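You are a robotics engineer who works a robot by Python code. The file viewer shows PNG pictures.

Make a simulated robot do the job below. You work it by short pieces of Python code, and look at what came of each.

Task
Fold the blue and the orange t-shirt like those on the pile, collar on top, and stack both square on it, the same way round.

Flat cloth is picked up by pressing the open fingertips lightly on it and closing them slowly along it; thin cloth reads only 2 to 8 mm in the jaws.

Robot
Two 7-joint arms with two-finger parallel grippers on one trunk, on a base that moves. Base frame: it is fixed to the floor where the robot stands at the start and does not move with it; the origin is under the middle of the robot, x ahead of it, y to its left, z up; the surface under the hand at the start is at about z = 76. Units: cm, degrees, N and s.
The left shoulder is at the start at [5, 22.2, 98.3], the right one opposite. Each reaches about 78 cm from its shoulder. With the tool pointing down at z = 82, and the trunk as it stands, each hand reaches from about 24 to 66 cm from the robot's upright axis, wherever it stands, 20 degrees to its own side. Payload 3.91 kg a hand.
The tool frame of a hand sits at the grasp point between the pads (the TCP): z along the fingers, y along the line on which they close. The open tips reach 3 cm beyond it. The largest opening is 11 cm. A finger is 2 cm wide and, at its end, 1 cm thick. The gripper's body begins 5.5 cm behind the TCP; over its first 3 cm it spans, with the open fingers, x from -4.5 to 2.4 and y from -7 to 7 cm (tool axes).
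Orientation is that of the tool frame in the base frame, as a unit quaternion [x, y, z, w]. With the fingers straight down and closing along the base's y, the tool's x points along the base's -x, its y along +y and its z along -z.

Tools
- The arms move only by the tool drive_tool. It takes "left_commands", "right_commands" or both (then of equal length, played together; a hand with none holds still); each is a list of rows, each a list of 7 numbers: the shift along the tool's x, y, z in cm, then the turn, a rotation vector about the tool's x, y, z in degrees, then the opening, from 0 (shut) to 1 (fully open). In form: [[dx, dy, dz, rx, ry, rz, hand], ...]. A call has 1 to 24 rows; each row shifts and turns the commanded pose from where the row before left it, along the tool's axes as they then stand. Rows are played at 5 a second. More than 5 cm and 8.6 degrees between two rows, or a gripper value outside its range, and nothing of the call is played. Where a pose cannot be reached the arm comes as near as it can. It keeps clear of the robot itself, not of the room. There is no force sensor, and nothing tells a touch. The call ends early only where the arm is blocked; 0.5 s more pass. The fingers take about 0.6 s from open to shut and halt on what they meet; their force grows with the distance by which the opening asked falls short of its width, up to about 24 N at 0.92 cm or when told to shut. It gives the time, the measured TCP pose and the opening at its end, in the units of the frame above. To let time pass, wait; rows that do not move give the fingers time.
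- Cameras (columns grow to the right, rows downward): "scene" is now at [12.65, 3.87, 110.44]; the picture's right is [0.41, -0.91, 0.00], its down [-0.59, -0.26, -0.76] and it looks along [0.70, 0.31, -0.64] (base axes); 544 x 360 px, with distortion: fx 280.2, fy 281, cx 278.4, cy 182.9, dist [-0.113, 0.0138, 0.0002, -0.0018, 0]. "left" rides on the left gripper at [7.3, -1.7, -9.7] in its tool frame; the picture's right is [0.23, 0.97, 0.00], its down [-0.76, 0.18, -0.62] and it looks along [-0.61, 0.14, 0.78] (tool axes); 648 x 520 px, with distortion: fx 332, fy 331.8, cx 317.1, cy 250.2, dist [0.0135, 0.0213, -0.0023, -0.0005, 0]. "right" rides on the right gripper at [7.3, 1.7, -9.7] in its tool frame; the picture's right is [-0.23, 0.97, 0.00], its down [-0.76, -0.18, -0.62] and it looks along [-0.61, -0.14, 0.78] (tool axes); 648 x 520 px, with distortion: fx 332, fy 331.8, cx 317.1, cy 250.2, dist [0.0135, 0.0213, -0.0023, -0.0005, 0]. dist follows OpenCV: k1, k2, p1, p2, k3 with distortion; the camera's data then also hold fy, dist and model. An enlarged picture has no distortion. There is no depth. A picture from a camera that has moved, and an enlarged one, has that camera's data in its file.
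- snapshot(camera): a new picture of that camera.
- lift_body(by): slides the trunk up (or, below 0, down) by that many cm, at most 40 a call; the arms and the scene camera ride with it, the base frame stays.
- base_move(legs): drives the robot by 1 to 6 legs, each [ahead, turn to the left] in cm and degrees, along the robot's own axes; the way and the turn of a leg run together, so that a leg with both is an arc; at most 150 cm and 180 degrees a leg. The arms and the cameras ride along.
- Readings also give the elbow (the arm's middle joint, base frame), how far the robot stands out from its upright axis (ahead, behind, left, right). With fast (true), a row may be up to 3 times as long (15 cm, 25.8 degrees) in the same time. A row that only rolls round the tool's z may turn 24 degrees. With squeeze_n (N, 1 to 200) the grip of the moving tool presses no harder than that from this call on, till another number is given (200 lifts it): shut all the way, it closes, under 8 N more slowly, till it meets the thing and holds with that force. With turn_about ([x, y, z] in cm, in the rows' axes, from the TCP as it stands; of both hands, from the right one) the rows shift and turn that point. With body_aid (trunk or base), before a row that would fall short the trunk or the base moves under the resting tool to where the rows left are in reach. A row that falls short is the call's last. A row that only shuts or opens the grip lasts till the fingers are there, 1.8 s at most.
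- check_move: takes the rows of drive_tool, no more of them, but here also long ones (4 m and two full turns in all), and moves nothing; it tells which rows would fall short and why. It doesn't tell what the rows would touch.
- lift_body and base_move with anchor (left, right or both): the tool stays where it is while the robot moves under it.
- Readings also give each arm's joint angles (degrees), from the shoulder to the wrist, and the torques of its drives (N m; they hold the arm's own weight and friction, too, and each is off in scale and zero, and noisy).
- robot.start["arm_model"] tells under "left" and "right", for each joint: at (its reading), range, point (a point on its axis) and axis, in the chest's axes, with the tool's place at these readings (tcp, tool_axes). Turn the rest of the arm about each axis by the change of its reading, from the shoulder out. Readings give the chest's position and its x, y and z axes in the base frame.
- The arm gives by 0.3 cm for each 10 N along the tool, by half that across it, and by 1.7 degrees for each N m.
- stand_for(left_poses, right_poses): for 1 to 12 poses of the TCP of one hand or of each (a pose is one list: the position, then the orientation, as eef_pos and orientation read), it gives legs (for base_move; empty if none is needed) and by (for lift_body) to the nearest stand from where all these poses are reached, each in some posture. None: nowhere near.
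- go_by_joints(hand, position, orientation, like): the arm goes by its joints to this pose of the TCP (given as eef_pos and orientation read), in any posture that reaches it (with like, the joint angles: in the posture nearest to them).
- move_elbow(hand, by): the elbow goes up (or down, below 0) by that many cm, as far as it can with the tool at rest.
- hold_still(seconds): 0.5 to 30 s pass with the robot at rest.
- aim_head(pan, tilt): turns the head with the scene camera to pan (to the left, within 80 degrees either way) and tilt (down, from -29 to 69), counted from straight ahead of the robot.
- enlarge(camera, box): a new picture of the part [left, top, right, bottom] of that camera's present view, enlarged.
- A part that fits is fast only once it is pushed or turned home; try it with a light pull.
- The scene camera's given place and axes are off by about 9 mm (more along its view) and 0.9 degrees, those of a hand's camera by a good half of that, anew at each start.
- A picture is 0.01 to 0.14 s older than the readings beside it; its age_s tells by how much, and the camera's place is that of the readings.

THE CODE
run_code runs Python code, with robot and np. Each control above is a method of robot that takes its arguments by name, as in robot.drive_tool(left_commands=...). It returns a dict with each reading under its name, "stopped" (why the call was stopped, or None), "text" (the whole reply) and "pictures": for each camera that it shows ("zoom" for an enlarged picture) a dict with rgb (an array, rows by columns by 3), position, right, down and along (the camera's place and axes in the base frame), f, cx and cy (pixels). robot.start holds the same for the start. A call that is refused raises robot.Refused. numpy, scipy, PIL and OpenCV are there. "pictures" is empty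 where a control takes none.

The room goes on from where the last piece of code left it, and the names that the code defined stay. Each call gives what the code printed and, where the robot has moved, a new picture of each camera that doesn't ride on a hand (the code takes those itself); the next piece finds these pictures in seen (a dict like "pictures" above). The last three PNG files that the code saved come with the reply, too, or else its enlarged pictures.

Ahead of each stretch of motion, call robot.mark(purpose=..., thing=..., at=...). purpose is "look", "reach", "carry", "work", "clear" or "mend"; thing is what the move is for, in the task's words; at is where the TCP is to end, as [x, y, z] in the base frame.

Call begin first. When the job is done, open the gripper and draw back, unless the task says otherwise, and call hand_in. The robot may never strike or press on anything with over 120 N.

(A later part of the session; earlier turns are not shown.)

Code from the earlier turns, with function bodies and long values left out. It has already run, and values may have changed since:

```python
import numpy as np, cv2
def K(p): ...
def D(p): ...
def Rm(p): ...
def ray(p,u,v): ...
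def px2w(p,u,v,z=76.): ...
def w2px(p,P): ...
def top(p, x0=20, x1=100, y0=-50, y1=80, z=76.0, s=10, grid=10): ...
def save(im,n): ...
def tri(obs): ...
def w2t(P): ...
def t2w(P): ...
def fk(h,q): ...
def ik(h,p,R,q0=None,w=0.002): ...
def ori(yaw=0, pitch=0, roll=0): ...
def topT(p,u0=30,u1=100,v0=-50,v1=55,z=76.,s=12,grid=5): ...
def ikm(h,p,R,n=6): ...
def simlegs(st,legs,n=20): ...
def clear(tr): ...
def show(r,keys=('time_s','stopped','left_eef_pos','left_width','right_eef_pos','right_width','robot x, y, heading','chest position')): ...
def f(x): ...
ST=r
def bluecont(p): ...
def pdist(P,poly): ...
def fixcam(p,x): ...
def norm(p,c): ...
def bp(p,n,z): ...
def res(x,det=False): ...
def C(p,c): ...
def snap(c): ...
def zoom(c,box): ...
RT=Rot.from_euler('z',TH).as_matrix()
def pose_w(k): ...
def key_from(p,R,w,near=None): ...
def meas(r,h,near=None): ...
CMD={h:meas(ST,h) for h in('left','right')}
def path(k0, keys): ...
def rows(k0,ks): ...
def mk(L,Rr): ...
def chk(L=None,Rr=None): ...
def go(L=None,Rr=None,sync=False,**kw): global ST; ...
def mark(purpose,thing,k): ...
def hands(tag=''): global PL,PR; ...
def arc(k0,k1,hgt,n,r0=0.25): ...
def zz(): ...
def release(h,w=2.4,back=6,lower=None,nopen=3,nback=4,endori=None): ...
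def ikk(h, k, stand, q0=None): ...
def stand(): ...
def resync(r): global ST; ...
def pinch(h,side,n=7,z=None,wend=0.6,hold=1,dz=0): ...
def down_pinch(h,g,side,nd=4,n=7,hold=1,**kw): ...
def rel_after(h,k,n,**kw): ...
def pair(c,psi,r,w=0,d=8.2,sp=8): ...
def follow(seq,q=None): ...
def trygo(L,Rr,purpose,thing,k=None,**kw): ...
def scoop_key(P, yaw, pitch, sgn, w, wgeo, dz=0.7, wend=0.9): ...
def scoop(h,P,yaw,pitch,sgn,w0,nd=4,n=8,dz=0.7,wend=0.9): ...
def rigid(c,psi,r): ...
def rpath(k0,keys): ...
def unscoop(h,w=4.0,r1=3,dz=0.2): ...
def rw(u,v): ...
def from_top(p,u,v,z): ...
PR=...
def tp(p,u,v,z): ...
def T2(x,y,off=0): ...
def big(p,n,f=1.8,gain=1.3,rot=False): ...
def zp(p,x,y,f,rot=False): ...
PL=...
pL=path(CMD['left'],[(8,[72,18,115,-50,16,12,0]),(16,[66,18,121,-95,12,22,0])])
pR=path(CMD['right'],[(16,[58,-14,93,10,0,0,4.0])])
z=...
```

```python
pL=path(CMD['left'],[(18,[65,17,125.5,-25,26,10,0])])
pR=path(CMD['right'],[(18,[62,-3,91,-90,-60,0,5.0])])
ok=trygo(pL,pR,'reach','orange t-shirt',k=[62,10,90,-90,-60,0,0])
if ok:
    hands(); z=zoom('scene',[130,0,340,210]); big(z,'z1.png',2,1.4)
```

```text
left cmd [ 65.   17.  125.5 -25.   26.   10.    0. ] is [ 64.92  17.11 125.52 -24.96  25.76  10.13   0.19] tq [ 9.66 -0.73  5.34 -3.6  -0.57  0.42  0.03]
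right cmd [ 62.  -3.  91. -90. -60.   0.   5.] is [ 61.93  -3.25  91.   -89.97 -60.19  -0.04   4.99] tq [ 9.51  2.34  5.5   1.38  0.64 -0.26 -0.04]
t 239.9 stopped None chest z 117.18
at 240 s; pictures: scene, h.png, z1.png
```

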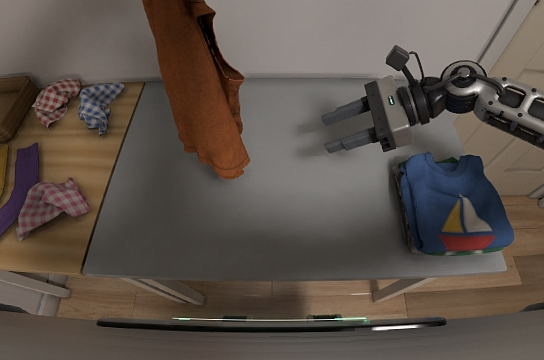

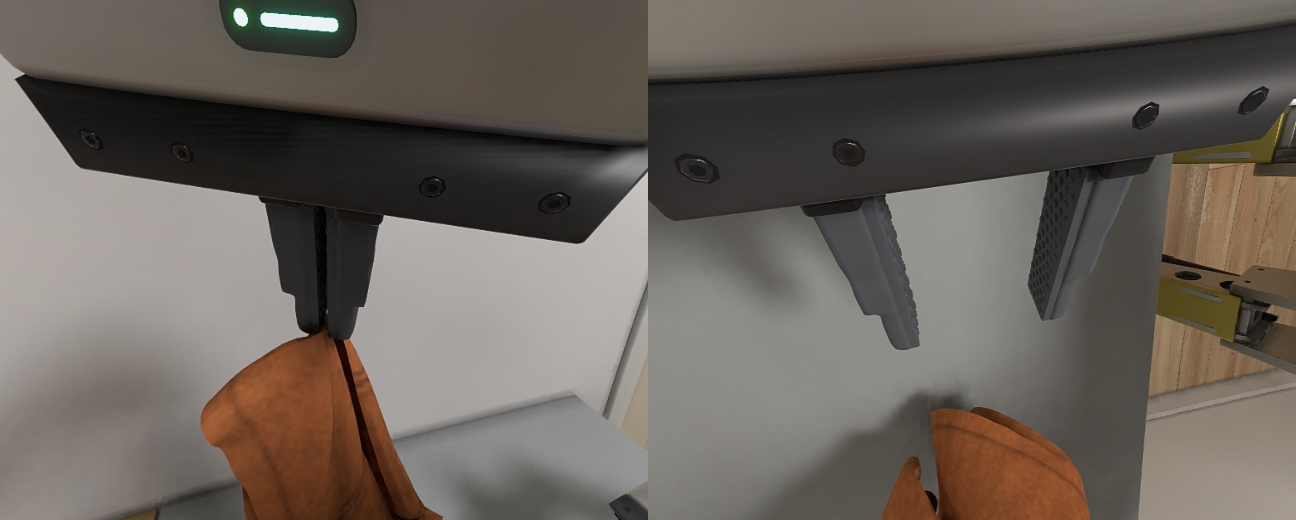

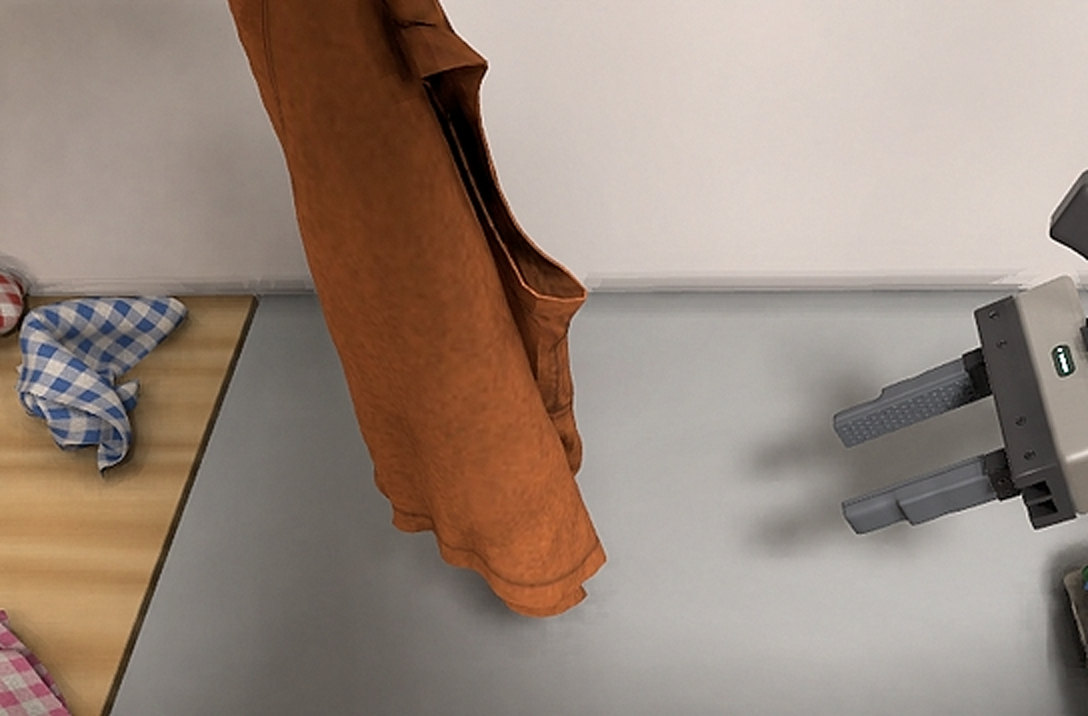

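```python
for xy,zz_ in [((585,295),102),((572,415),93),((580,465),88),((604,560),80)]: print(xy,w2t(px2w(*zp(z,*xy,2),zz_)))
print(tri([zp(z,604,560,2),(PR,*rw(284,408))]))
pR=path(CMD['right'],[(6,[65,2,93,-90,-76,0,5.0])])
if trygo(None,pR,'reach','orange t-shirt',k=[65,12,90,-90,-70,0,0]):
    hands(); z=zoom('scene',[180,40,300,190]); big(z,'z1.png',2,1.5); ZR=zoom('right',[190,0,480,230]); big(ZR,'z2.png',1.6,1.3,True)
```

```text
(585, 295) [ 62.99   9.78 102.  ]
(572, 415) [64.46 11.61 93.  ]
(580, 465) [65.25 11.84 88.  ]
(604, 560) [63.93 11.13 80.  ]
(array([62.81, 21.55, 79.02]), [0.73, 0.73])
right cmd [ 65.   2.  93. -90. -76.   0.   5.] is [ 64.97   2.    92.87 -89.81 -75.96  -0.18   4.99] tq [10.4   1.52  5.43  2.01  0.8  -0.01 -0.02]
t 241.9 stopped None chest z 117.18
at 242 s; pictures: scene, h.png, z1.png, z2.png
```

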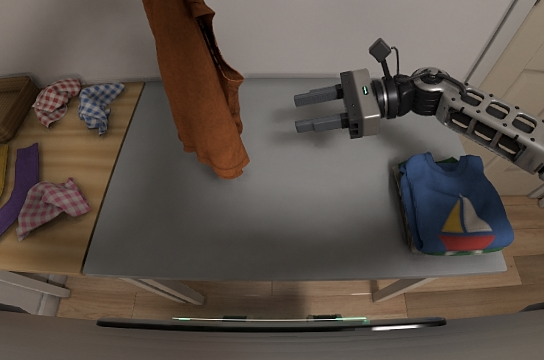

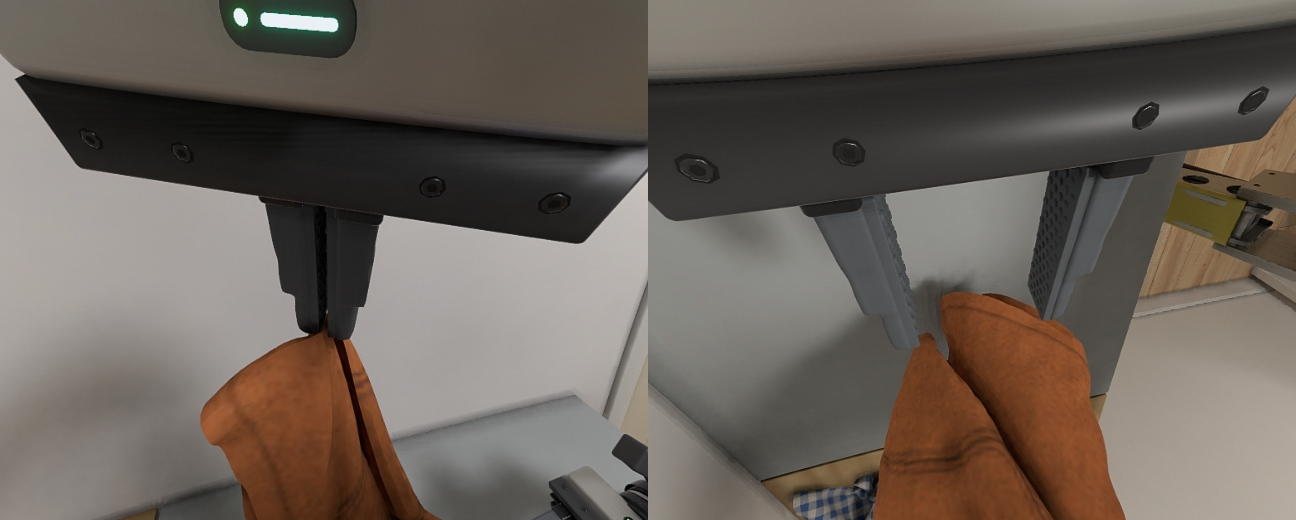

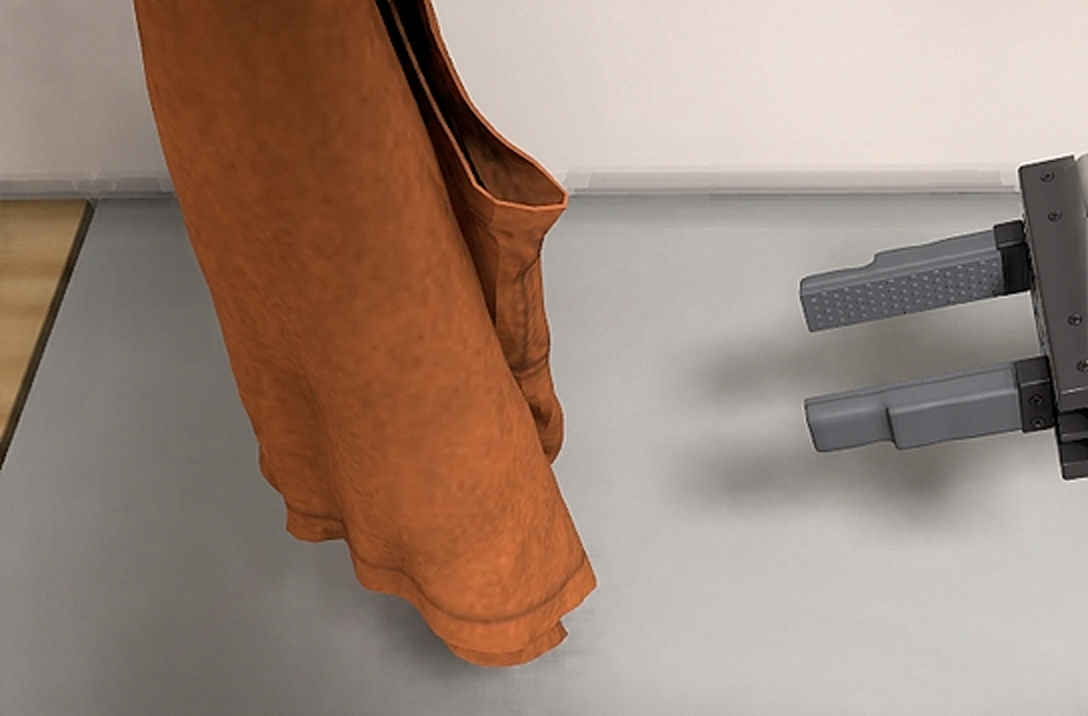

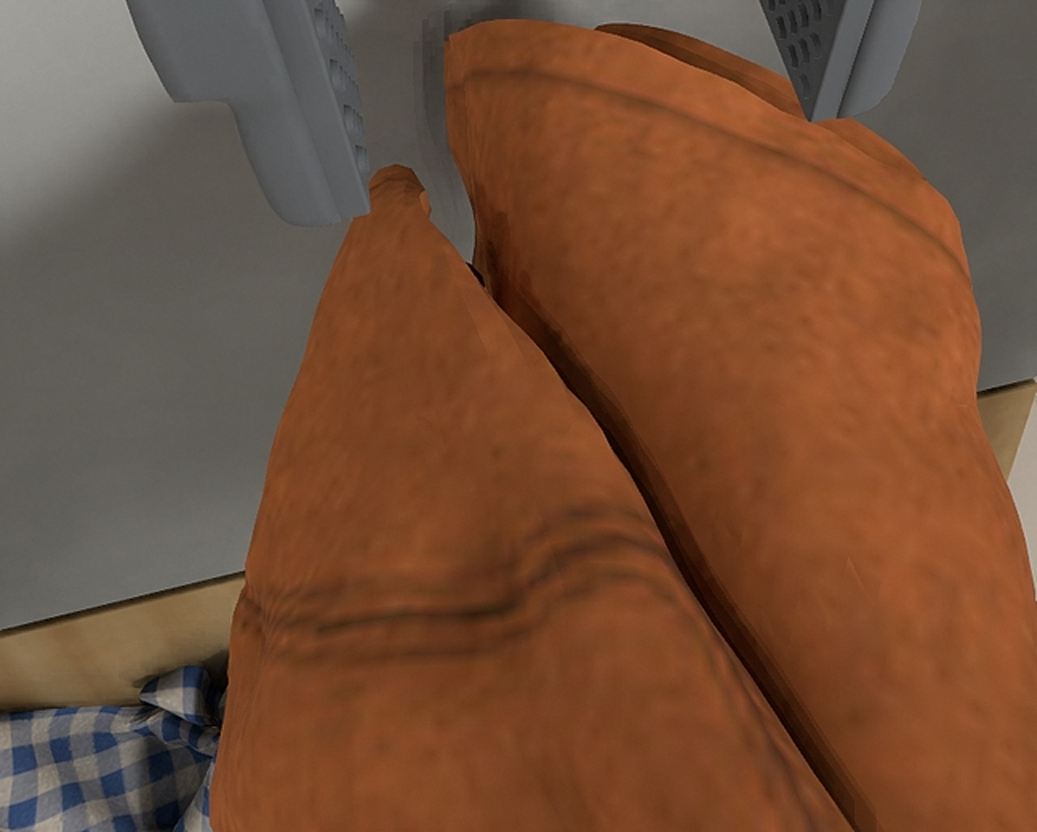

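```python
def tt(a,b):
    X_,e=tri([zp(z,*a,2),zp(ZR,*b,1.6,True)]); return w2t(X_),e
print('hem corner',*tt((597,585),(450,35)))
print('sleeve tip',*tt((552,463),(395,168)))
for a in [(550,362),(535,372),(520,376)]:
    for b in [(240,600),(400,625),(520,590),(600,545),(665,560)]: print(a,b,*tt(a,b))
# rays of the right camera along the sleeve's near edge and far edge, at a few depths
for b in [(665,560),(600,430),(520,330),(470,265),(255,540),(290,390),(330,270)]:
    p_,u_,v_=zp(ZR,*b,1.6,True); d=RT.T@ray(p_,u_,v_); o=w2t(p_['position'])
    print(b,[ (o+d*(vv-o[1])/d[1]).round(1) for vv in (10.5,12,13.5)])
```

```text
hem corner [65.69 11.96 78.91] [1.13, 1.13]
sleeve tip [68.26 13.01 83.32] [0.02, 0.02]
(550, 362) (240, 600) [70.34 12.84 90.68] [2.26, 2.26]
(550, 362) (400, 625) [68.   12.43 92.33] [1.74, 1.74]
(550, 362) (520, 590) [66.45 12.11 92.94] [1.05, 1.05]
(550, 362) (600, 545) [65.42 11.82 93.18] [0.45, 0.45]
(550, 362) (665, 560) [64.56 11.62 93.88] [0.32, 0.32]
(535, 372) (240, 600) [70.4  13.55 90.23] [2.4, 2.4]
(535, 372) (400, 625) [67.99 13.1  91.95] [1.85, 1.85]
(535, 372) (520, 590) [66.39 12.76 92.59] [1.13, 1.13]
(535, 372) (600, 545) [65.33 12.45 92.83] [0.51, 0.51]
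(535, 372) (665, 560) [64.45 12.23 93.56] [0.37, 0.37]
(520, 376) (240, 600) [70.54 14.25 89.88] [2.41, 2.41]
(520, 376) (400, 625) [68.05 13.74 91.66] [1.85, 1.85]
(520, 376) (520, 590) [66.4  13.36 92.33] [1.11, 1.11]
(520, 376) (600, 545) [65.32 13.03 92.59] [0.48, 0.48]
(520, 376) (665, 560) [64.41 12.79 93.35] [0.33, 0.33]
(665, 560) [array([64.9, 10.5, 94.7]), array([64.7, 12. , 94. ]), array([64.5, 13.5, 93.3])]
(600, 430) [array([65.4, 10.5, 92.4]), array([65.2, 12. , 91.5]), array([65.1, 13.5, 90.6])]
(520, 330) [array([66.3, 10.5, 90.1]), array([66.3, 12. , 89.1]), array([66.2, 13.5, 88.1])]
(470, 265) [array([67. , 10.5, 88.5]), array([67. , 12. , 87.3]), array([67. , 13.5, 86.2])]
(255, 540) [array([71. , 10.5, 92.8]), array([71.4, 12. , 92. ]), array([71.7, 13.5, 91.2])]
(290, 390) [array([70.4, 10.5, 90.3]), array([70.7, 12. , 89.3]), array([70.9, 13.5, 88.3])]
(330, 270) [array([69.6, 10.5, 87.9]), array([69.8, 12. , 86.7]), array([70. , 13.5, 85.5])]
at 242 s; pictures: none, as the robot has not moved
```

```python
g=np.array([68.4,14.3,88.8,-82,-72,0,6.0])
pR=path(CMD['right'],[(5,[69.2,8,90.8,-83,-73,0,6.0]),(10,g)])
if trygo(None,pR,'reach','orange t-shirt'):
    PR=snap('right'); z=zoom('scene',[190,60,330,190]); big(z,'z1.png',2,1.5); save(np.clip(PR['rgb'][::-1,::-1]*1.3,0,255).astype(np.uint8),'z2.png')
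```

```text
right cmd [ 68.4  14.3  88.8 -82.  -72.    0.    6. ] is [ 68.19  14.13  88.86 -82.13 -72.3   -0.21   6.02] tq [13.24 -1.19  4.51  2.58  0.7  -0.14  0.07]
t 244.2 stopped None chest z 117.11
at 245 s; pictures: scene, z1.png, z2.png
```

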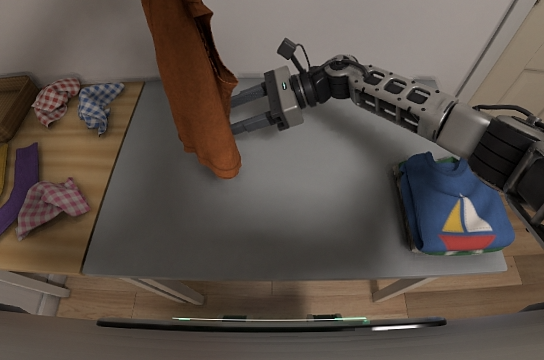

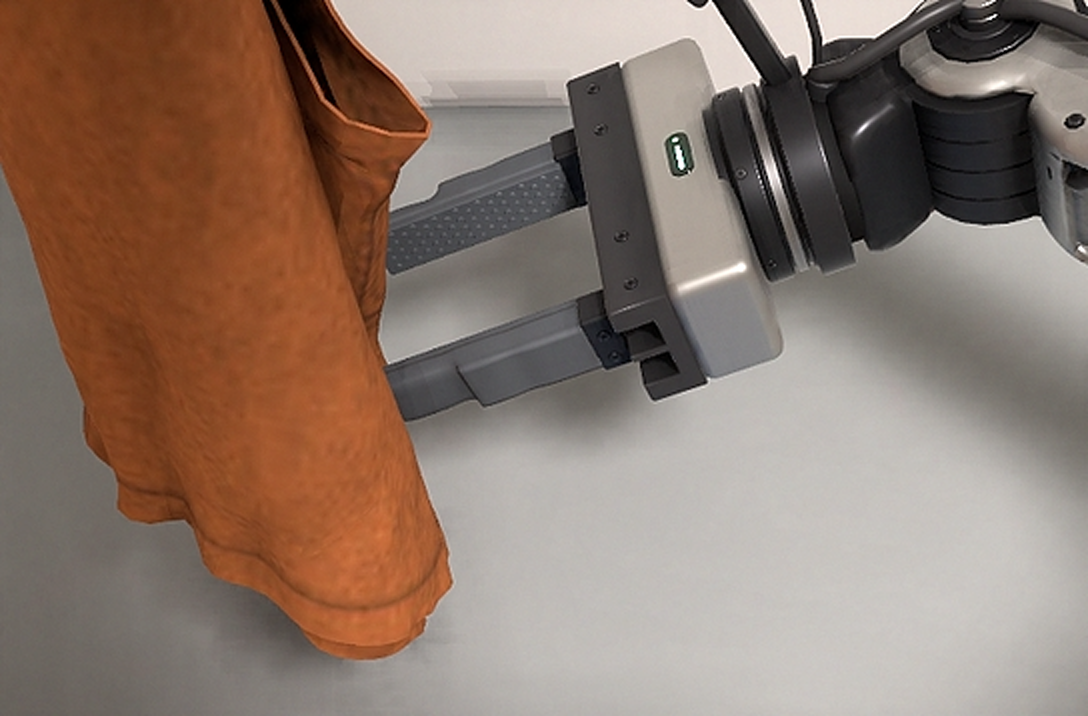

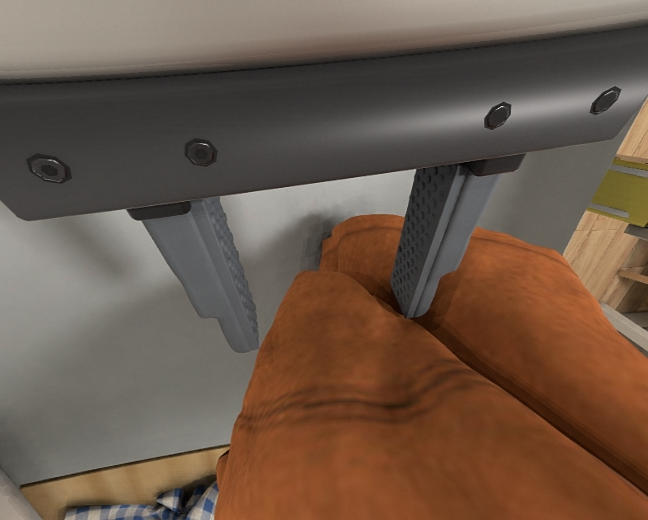

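```python
k=CMD['right'].copy()
pR=path(k,[(3,k+[0.5,0.9,0,0,0,0,-2]),(8,k+[0.6,1.2,0,0,0,0,-6])]); pR=pR+[pR[-1]]
if trygo(None,pR,'reach','orange t-shirt'):
    PR=snap('right'); z=zoom('scene',[190,60,330,190]); big(z,'z1.png',2,1.5); save(np.clip(PR['rgb'][::-1,::-1]*1.3,0,255).astype(np.uint8),'z2.png')
```

```text
right cmd [ 69.   15.5  88.8 -82.  -72.    0.   -0. ] is [ 68.94  15.45  88.7  -81.91 -72.19   0.03   0.2 ] tq [13.43 -0.9   4.45  2.35  0.82 -0.03  0.01]
t 249.6 stopped None chest z 117.11
at 250 s; pictures: scene, z1.png, z2.png
```

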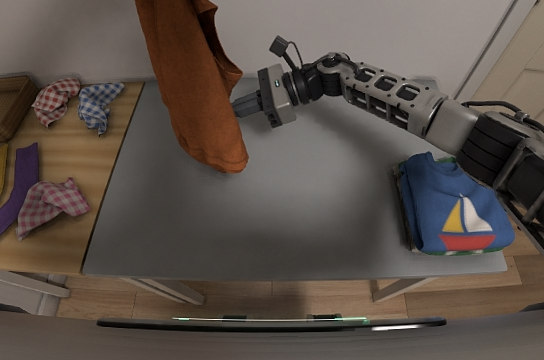

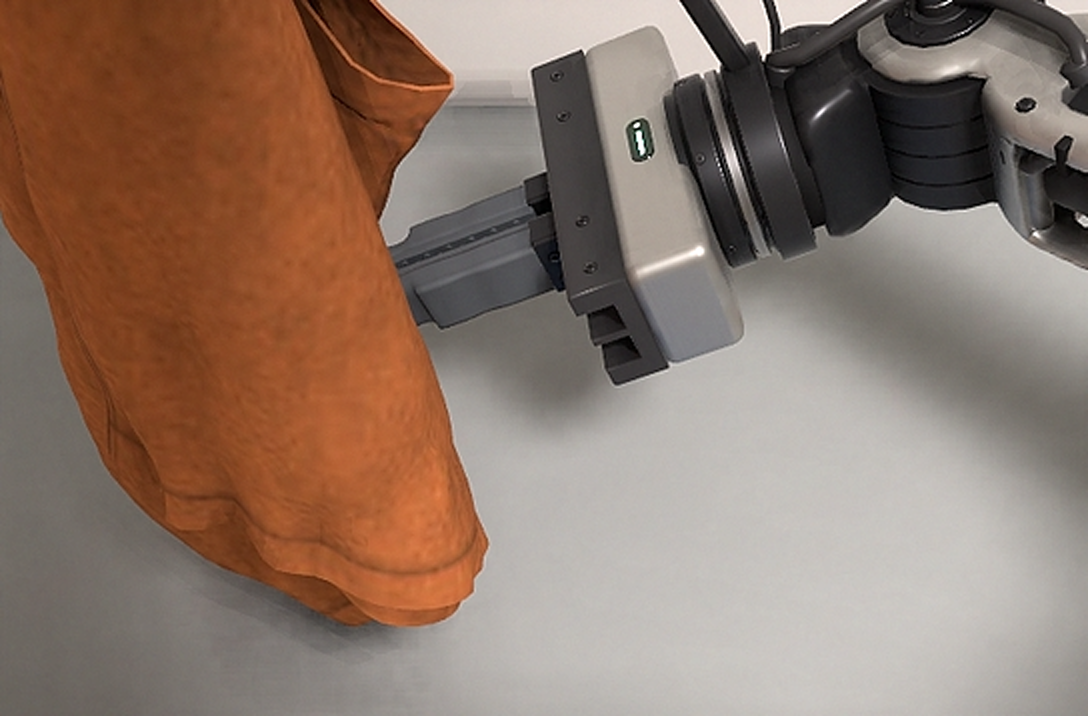

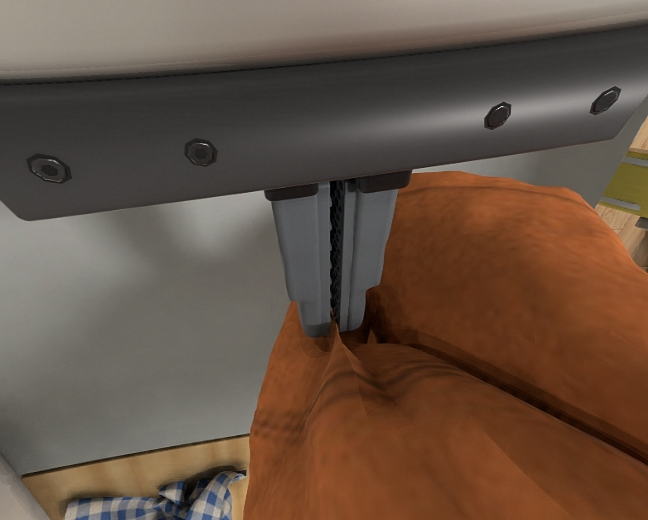

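```python
pL=path(CMD['left'],[(6,[65.5,20,121,-45,22,14,0]),(12,[66,23,119,-68,16,18,0]),(20,[66,25,119,-90,8,22,0])])
pR=path(CMD['right'],[(6,[68,7,93,-85,-60,4,0]),(12,[67,-3,104,-88,-38,12,0]),(20,[66,-7.5,119,-90,-8,22,0])])
if trygo(pL,pR,'work','orange t-shirt'):
    hands(); z=zoom('scene',[100,0,420,230]); big(z,'z1.png',2,1.5)
```

```text
left cmd [ 66.  25. 119. -90.   8.  22.   0.] is [ 65.83  25.07 118.98 -89.89   8.01  21.83   0.19] tq [ 9.51 -1.58  6.16 -2.2  -0.33  0.47  0.  ]
right cmd [ 66.   -7.5 119.  -90.   -8.   22.    0. ] is [ 65.87  -7.68 119.09 -89.86  -8.22  21.79   0.2 ] tq [10.21 -1.51  4.73 -2.9  -0.24 -0.47 -0.03]
t 254.5 stopped None chest z 117.13
at 255 s; pictures: scene, h.png, z1.png
```

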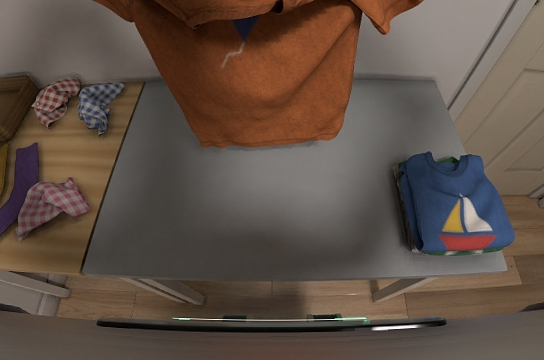

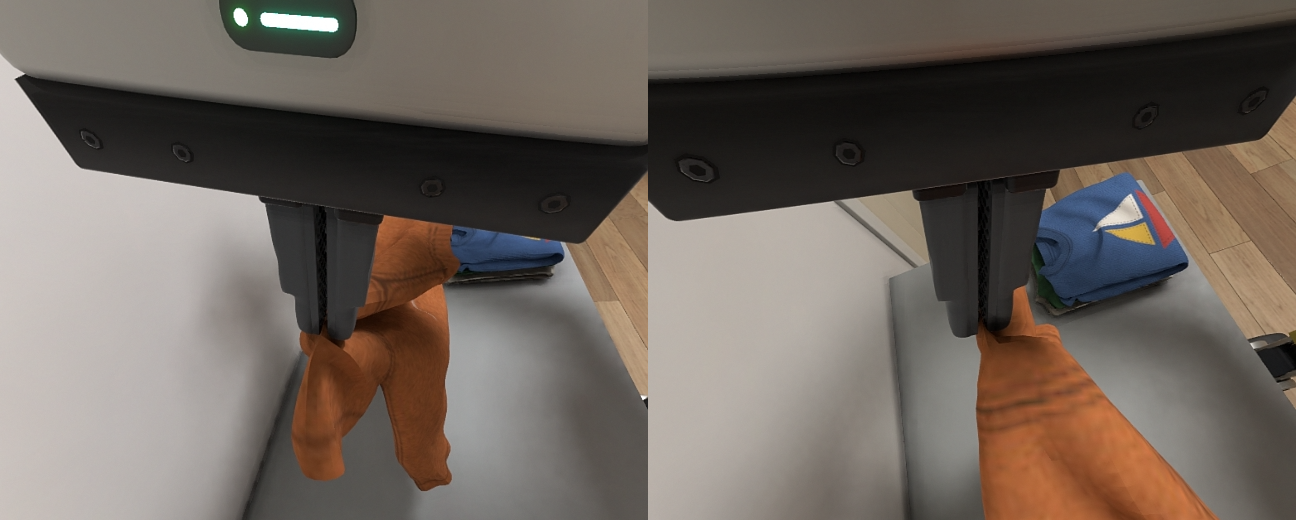

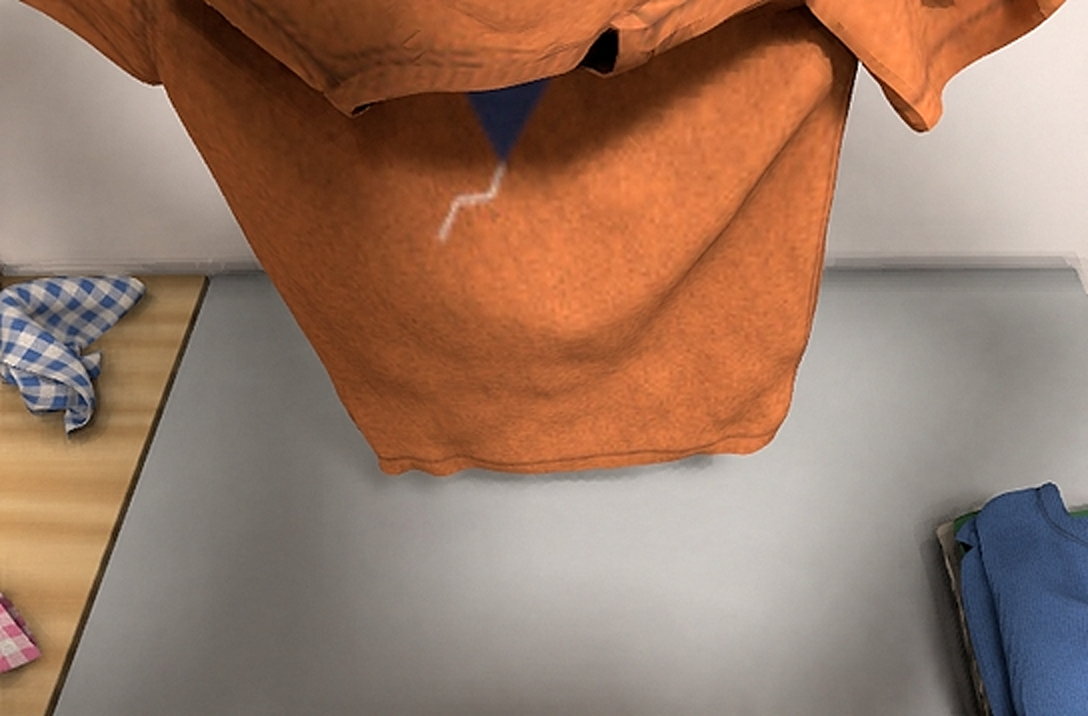

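```python
print(w2t(px2w(*zp(z,380,465,2),80)),w2t(px2w(*zp(z,785,425,2),80)))
def both(u,zz_,r,half=16.6,c=8.7,p=8): return np.array([u,c+half,zz_,-90,p,r,0]),np.array([u,c-half,zz_,-90,-p,r,0])
K1=[(5,both(78,120.5,28)),(11,both(89.3,118,36)),(14,both(88,113.5,36))]
K2=[(7,both(74,101.5,32)),(14,both(59,89,27)),(20,both(49.5,83.5,24))]
pL=path(CMD['left'],[(n,k[0]) for n,k in K1]); pR=path(CMD['right'],[(n,k[1]) for n,k in K1])
qL=path(pL[-1],[(n,k[0]) for n,k in K2]); qR=path(pR[-1],[(n,k[1]) for n,k in K2])
print(robot.check_move(**mk(pL[::2]+[pL[-1]]+qL[1::2],pR[::2]+[pR[-1]]+qR[1::2]))['text'])
if trygo(pL,pR,'work','orange t-shirt',k=K2[-1][1][0]):
    hands()
```

```text
[68.5  22.17 80.  ] [72.19 -9.13 80.  ]
left hand would fall short: row 17, 18 (row 17: joint 4 at its end (1 is at the shoulder); short by 1.1 cm and 0.0 degrees; the last pose is in reach with the trunk moved by 5.0 cm; with body_aid the robot looks for a place from which the rows are in reach)
left cmd [ 88.   25.3 113.5 -90.    8.   36.    0. ] is [ 87.89  25.47 113.52 -90.07   7.96  35.86   0.2 ] tq [14.33 -0.79  6.04 -0.21 -0.33  0.73  0.06]
right cmd [ 88.   -7.9 113.5 -90.   -8.   36.    0. ] is [ 87.95  -7.87 113.47 -89.84  -8.21  36.1    0.2 ] tq [14.81 -1.09  4.92 -1.96 -0.2  -0.55  0.  ]
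t 258.7 stopped None chest z 117.15
at 259 s; pictures: scene, h.png
```

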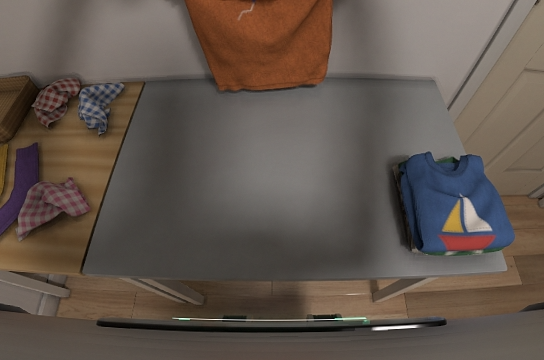

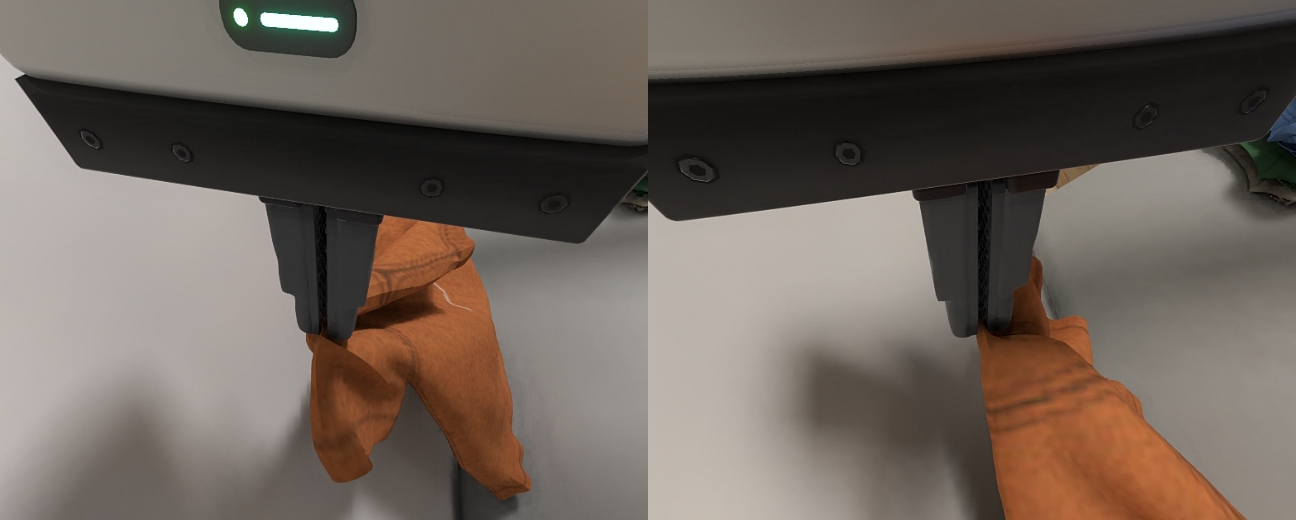

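```python
K2=[(7,both(73,101.5,30)),(14,both(58.5,89,20,p=4)),(20,both(49.5,83.5,13,p=0))]
qL=path(CMD['left'],[(n,k[0]) for n,k in K2]); qR=path(CMD['right'],[(n,k[1]) for n,k in K2])
if trygo(qL,qR,'work','orange t-shirt'):
    hands(); s=snap('scene'); save(topT(s,38,96,-24,42,z=76.5,s=16),'ts.png')
```

```text
left cmd [ 49.5  25.3  83.5 -90.    0.   13.    0. ] is [ 49.25  25.56  83.6  -89.88   0.19  12.85   0.2 ] tq [ 6.52  2.23  4.08  2.87 -0.24  0.07  0.06]
right cmd [ 49.5  -7.9  83.5 -90.   -0.   13.    0. ] is [ 49.28  -8.11  83.38 -89.93  -0.23  12.81   0.23] tq [ 8.31 -0.07  3.54  1.56 -0.06  0.12  0.05]
t 265.5 stopped None chest z 117.14
at 266 s; pictures: scene, h.png, ts.png
```

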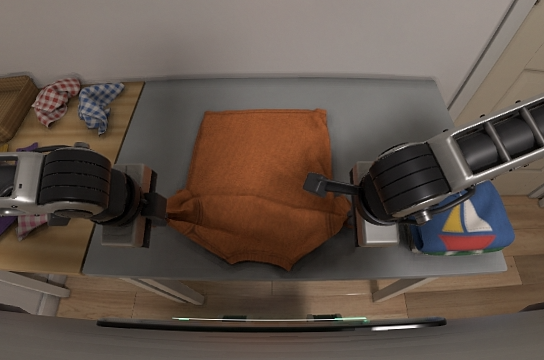

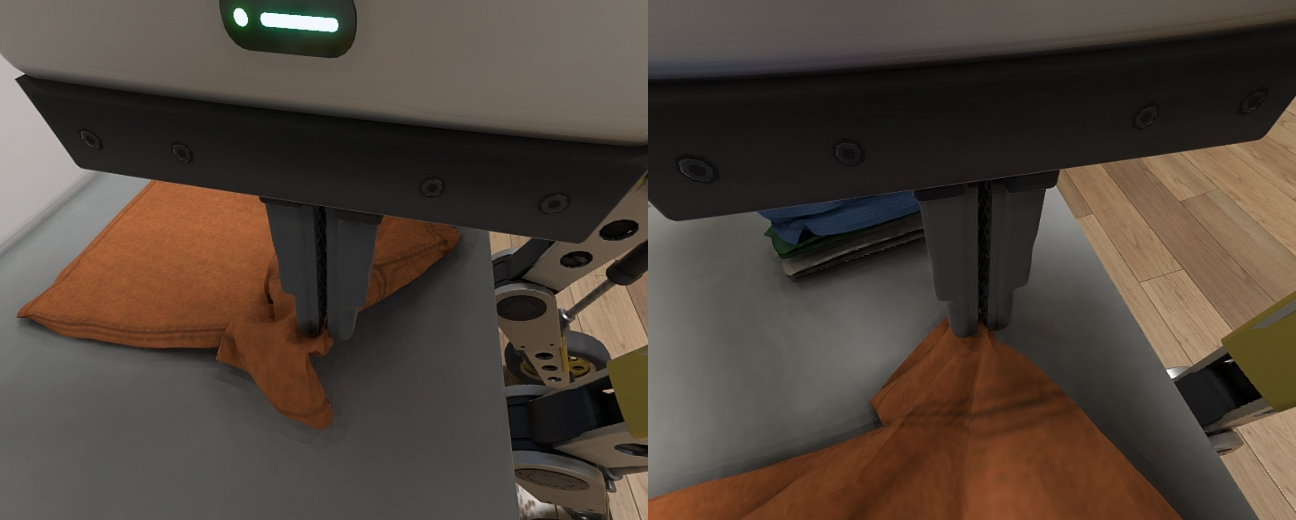

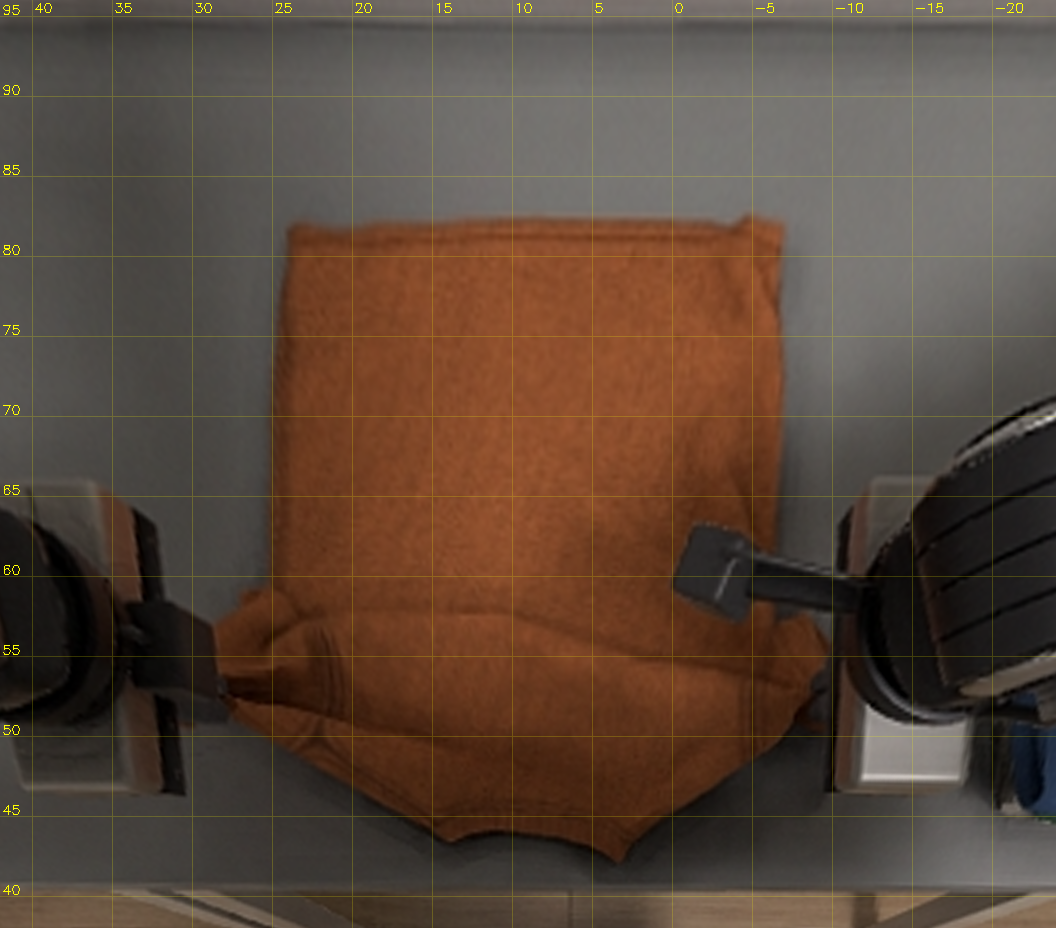

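```python
kL=np.array([49.3,25.6,77.6,-90,-8,13,0]); kR=np.array([49.6,-8.0,77.6,-90,8,13,0])
pL=path(CMD['left'],[(6,kL),(9,kL+[0,0,0.3,0,0,0,2.6]),(13,kL+[0,1,7,0,3,-8,3.5]),(16,kL+[2,5,11,0,8,-13,3.5])])
pR=path(CMD['right'],[(6,kR),(9,kR+[0,0,0.3,0,0,0,2.6]),(13,kR+[0,-1,7,0,-3,-8,3.5]),(16,kR+[2,-6,11,0,-8,-13,3.5])])
if trygo(pL,pR,'work','orange t-shirt',k=kL):
    hands(); z=zoom('scene',[110,90,420,290]); save(topT(z,38,88,-22,40,z=76.5,s=19,grid=2),'ts.png')
```

```text
left cmd [ 51.3  30.6  88.6 -90.    0.   -0.    3.5] is [ 51.18  30.72  88.79 -90.04  -0.1   -0.24   3.49] tq [ 6.3   0.67  5.09  1.27 -0.12 -0.07  0.11]
right cmd [ 51.6 -14.   88.6 -90.    0.   -0.    3.5] is [ 51.5  -14.08  88.61 -90.04  -0.07   0.09   3.5 ] tq [ 8.68 -1.06  3.62  0.38 -0.05  0.02  0.05]
t 269.7 stopped None chest z 117.34
at 270 s; pictures: scene, h.png, ts.png
```

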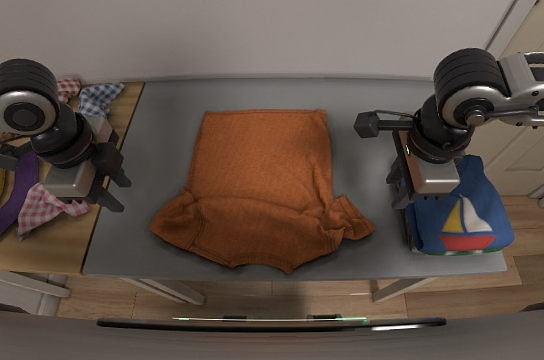

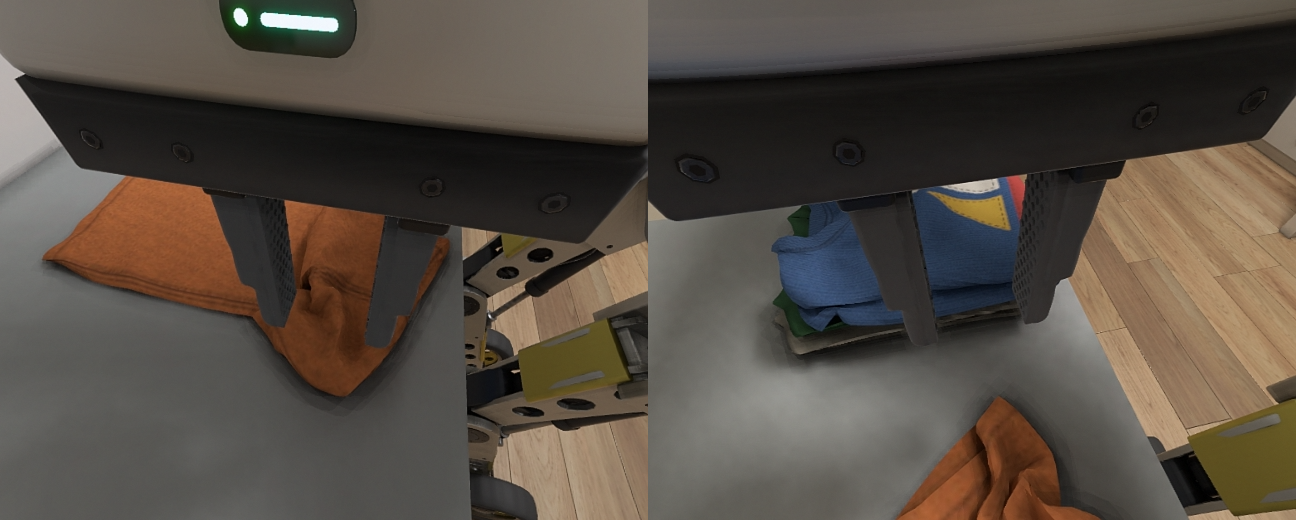

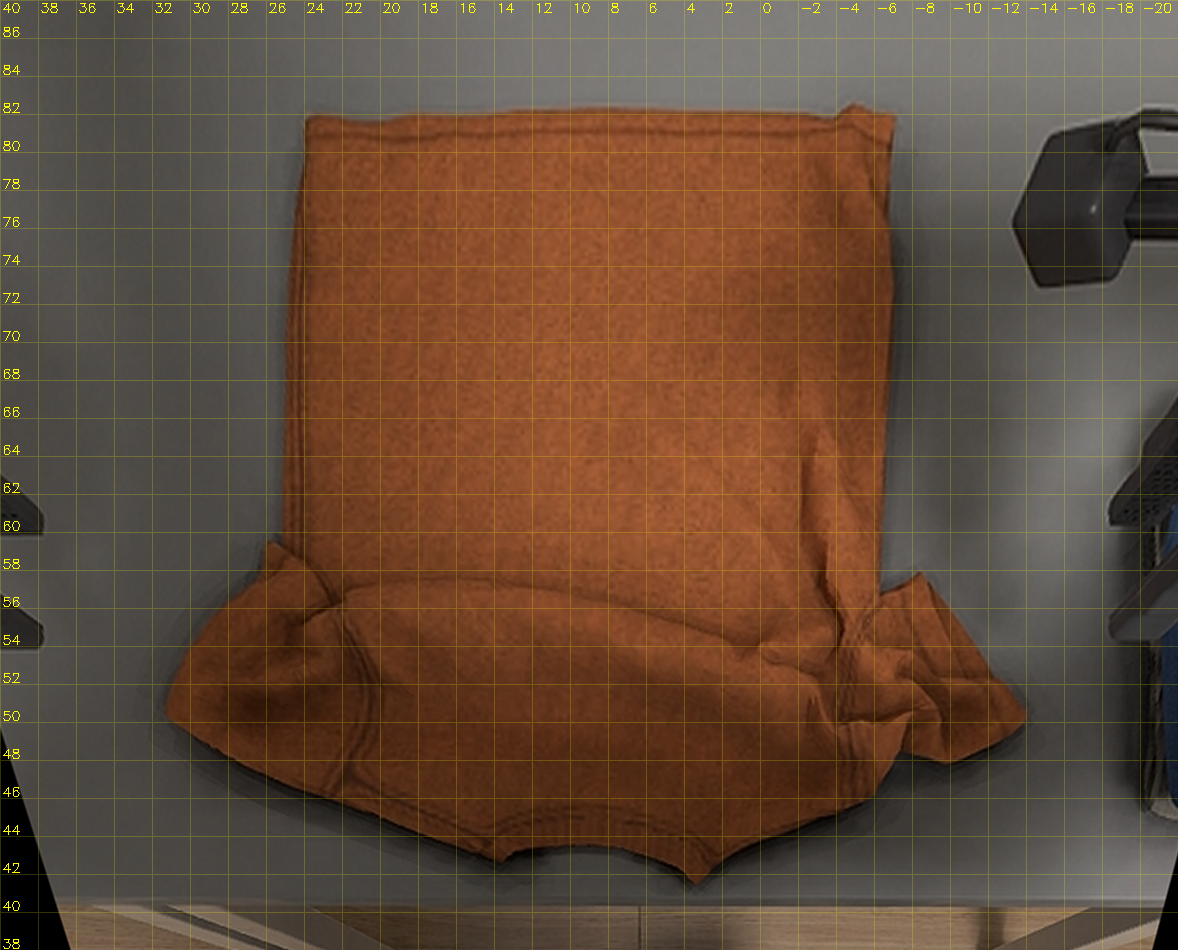

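```python
gL=np.array([77.6,22.4,90.3,0,0,0,3.6]); gR=np.array([77.6,-5.3,90.3,0,0,0,3.6])
pL=path(CMD['left'],[(14,gL)]); pR=path(CMD['right'],[(14,gR)])
if trygo(pL,pR,'reach','orange t-shirt',k=[79.6,22.4,76.2,0,0,0,0]):
    resync(robot.base_move(legs=[[2.0,0]])); resync(robot.lift_body(by=-11))
    hands(); save(np.hstack([topT(PL,70,88,12,32,z=76.5,s=30,grid=2),topT(PR,70,88,-14,6,z=76.5,s=30,grid=2)]),'t.png')
```

```text
left cmd [77.6 22.4 90.3 -0.   0.   0.   3.6] is [77.26 22.52 90.27  0.15 -0.33  0.14  3.49] tq [14.66 -0.15  5.38  0.18 -0.12  0.12  0.03]
right cmd [77.6 -5.3 90.3 -0.   0.   0.   3.6] is [77.43 -5.26 90.15  0.37 -0.22  0.13  3.5 ] tq [15.11  0.41  3.64 -1.03 -0.03 -0.1   0.08]
t 273.0 stopped None chest z 117.31
None t 274.0 stand [ 21.86   4.91   0.05 117.12] {'left': array([79.36, 22.43, 90.23,  0.03, -0.33,  0.14,  3.6 ]), 'right': array([79.42, -5.29, 90.12,  0.26, -0.11,  0.12,  3.6 ])}
None t 276.0 stand [ 21.86   4.88   0.05 106.35] {'left': array([79.27, 22.51, 79.35,  0.03, -0.33,  0.14,  3.6 ]), 'right': array([79.37, -5.22, 79.34,  0.15, -0.11,  0.12,  3.6 ])}
at 276 s; pictures: scene, h.png, t.png
```

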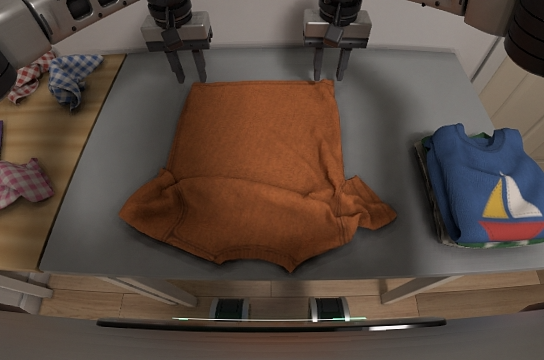

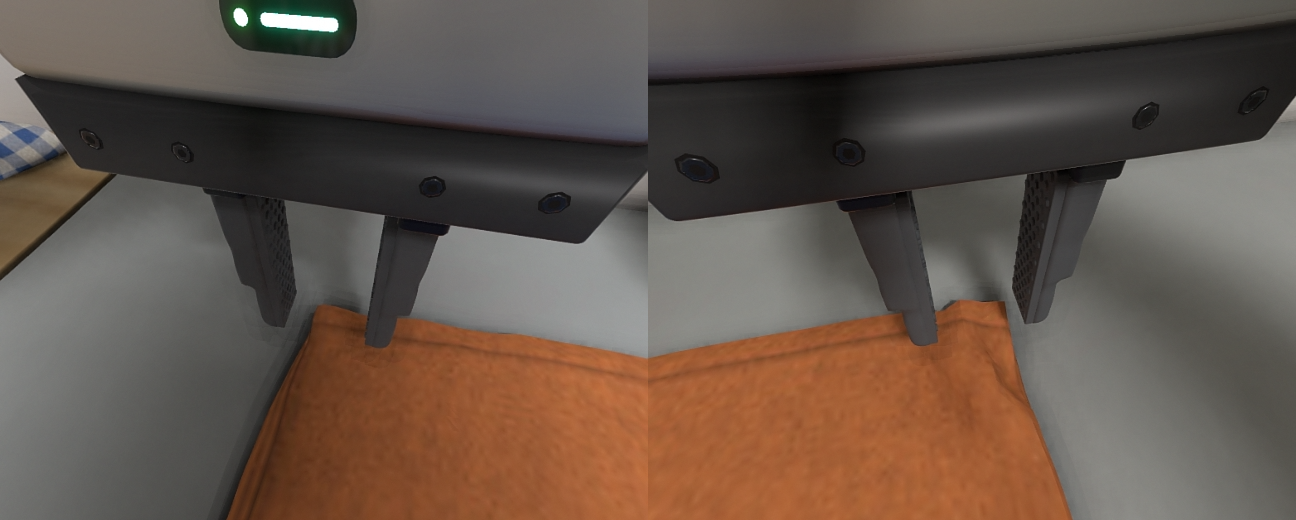

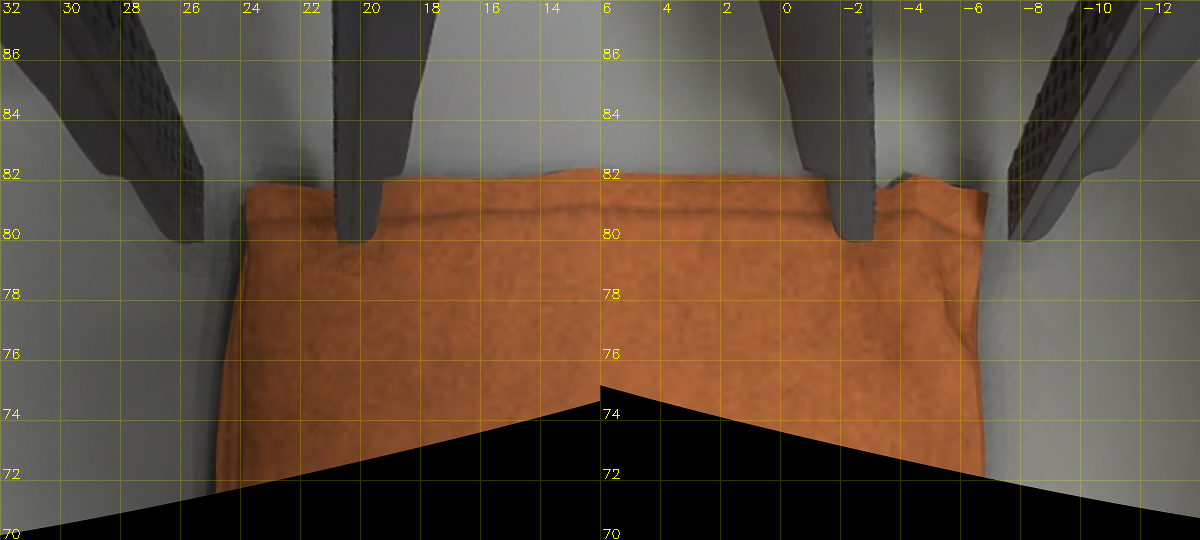

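```python
gL=np.array([79.6,22.3,76.0,0,0,0,3.6]); gR=np.array([79.6,-5.1,76.0,0,0,0,3.6])
if trygo(down_pinch('left',gL,-1),down_pinch('right',gR,1),'reach','orange t-shirt') and min(ST['left_width'],ST['right_width'])>0.15:
    pL=path(CMD['left'],[(2,CMD['left']+[0.4,0,1.0,0,1,0,0]),(7,CMD['left']+[3.4,0.5,1.1,0,8,0,0])]); pR=path(CMD['right'],[(2,CMD['right']+[0.4,0,1.0,0,1,0,0]),(7,CMD['right']+[3.4,-0.5,1.1,0,8,0,0])])
    trygo(pL,pR,'work','orange t-shirt')
hands(); z=zoom('scene',[90,50,430,290]); save(topT(z,38,90,-22,40,z=76.5,s=19,grid=2),'ts.png')
```

```text
left cmd [79.6 20.8 76.   0.   0.   0.   0. ] is [79.67 20.84 76.24 -0.08  0.1  -0.24  0.69] tq [12.27  0.26  3.72  0.31 -0.1   0.1   0.06]
right cmd [79.6 -3.6 76.   0.   0.   0.   0. ] is [79.75 -3.6  76.24  0.03  0.59  0.18  0.69] tq [11.9  -0.82  2.25 -0.63  0.18 -0.13  0.03]
t 284.1 stopped None chest z 106.4
left cmd [83.  21.3 77.1  0.   8.   0.   0. ] is [83.17 21.18 77.13 -0.29  7.82 -0.01  0.36] tq [15.33 -0.12  5.18  0.77 -0.2   0.3   0.09]
right cmd [83.  -4.1 77.1  0.   8.   0.   0. ] is [83.09 -4.17 76.94  0.03  7.8  -0.26  0.32] tq [15.   -0.06  3.62 -0.96 -0.09 -0.25  0.02]
t 285.8 stopped None chest z 106.39
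at 286 s; pictures: scene, h.png, ts.png
```

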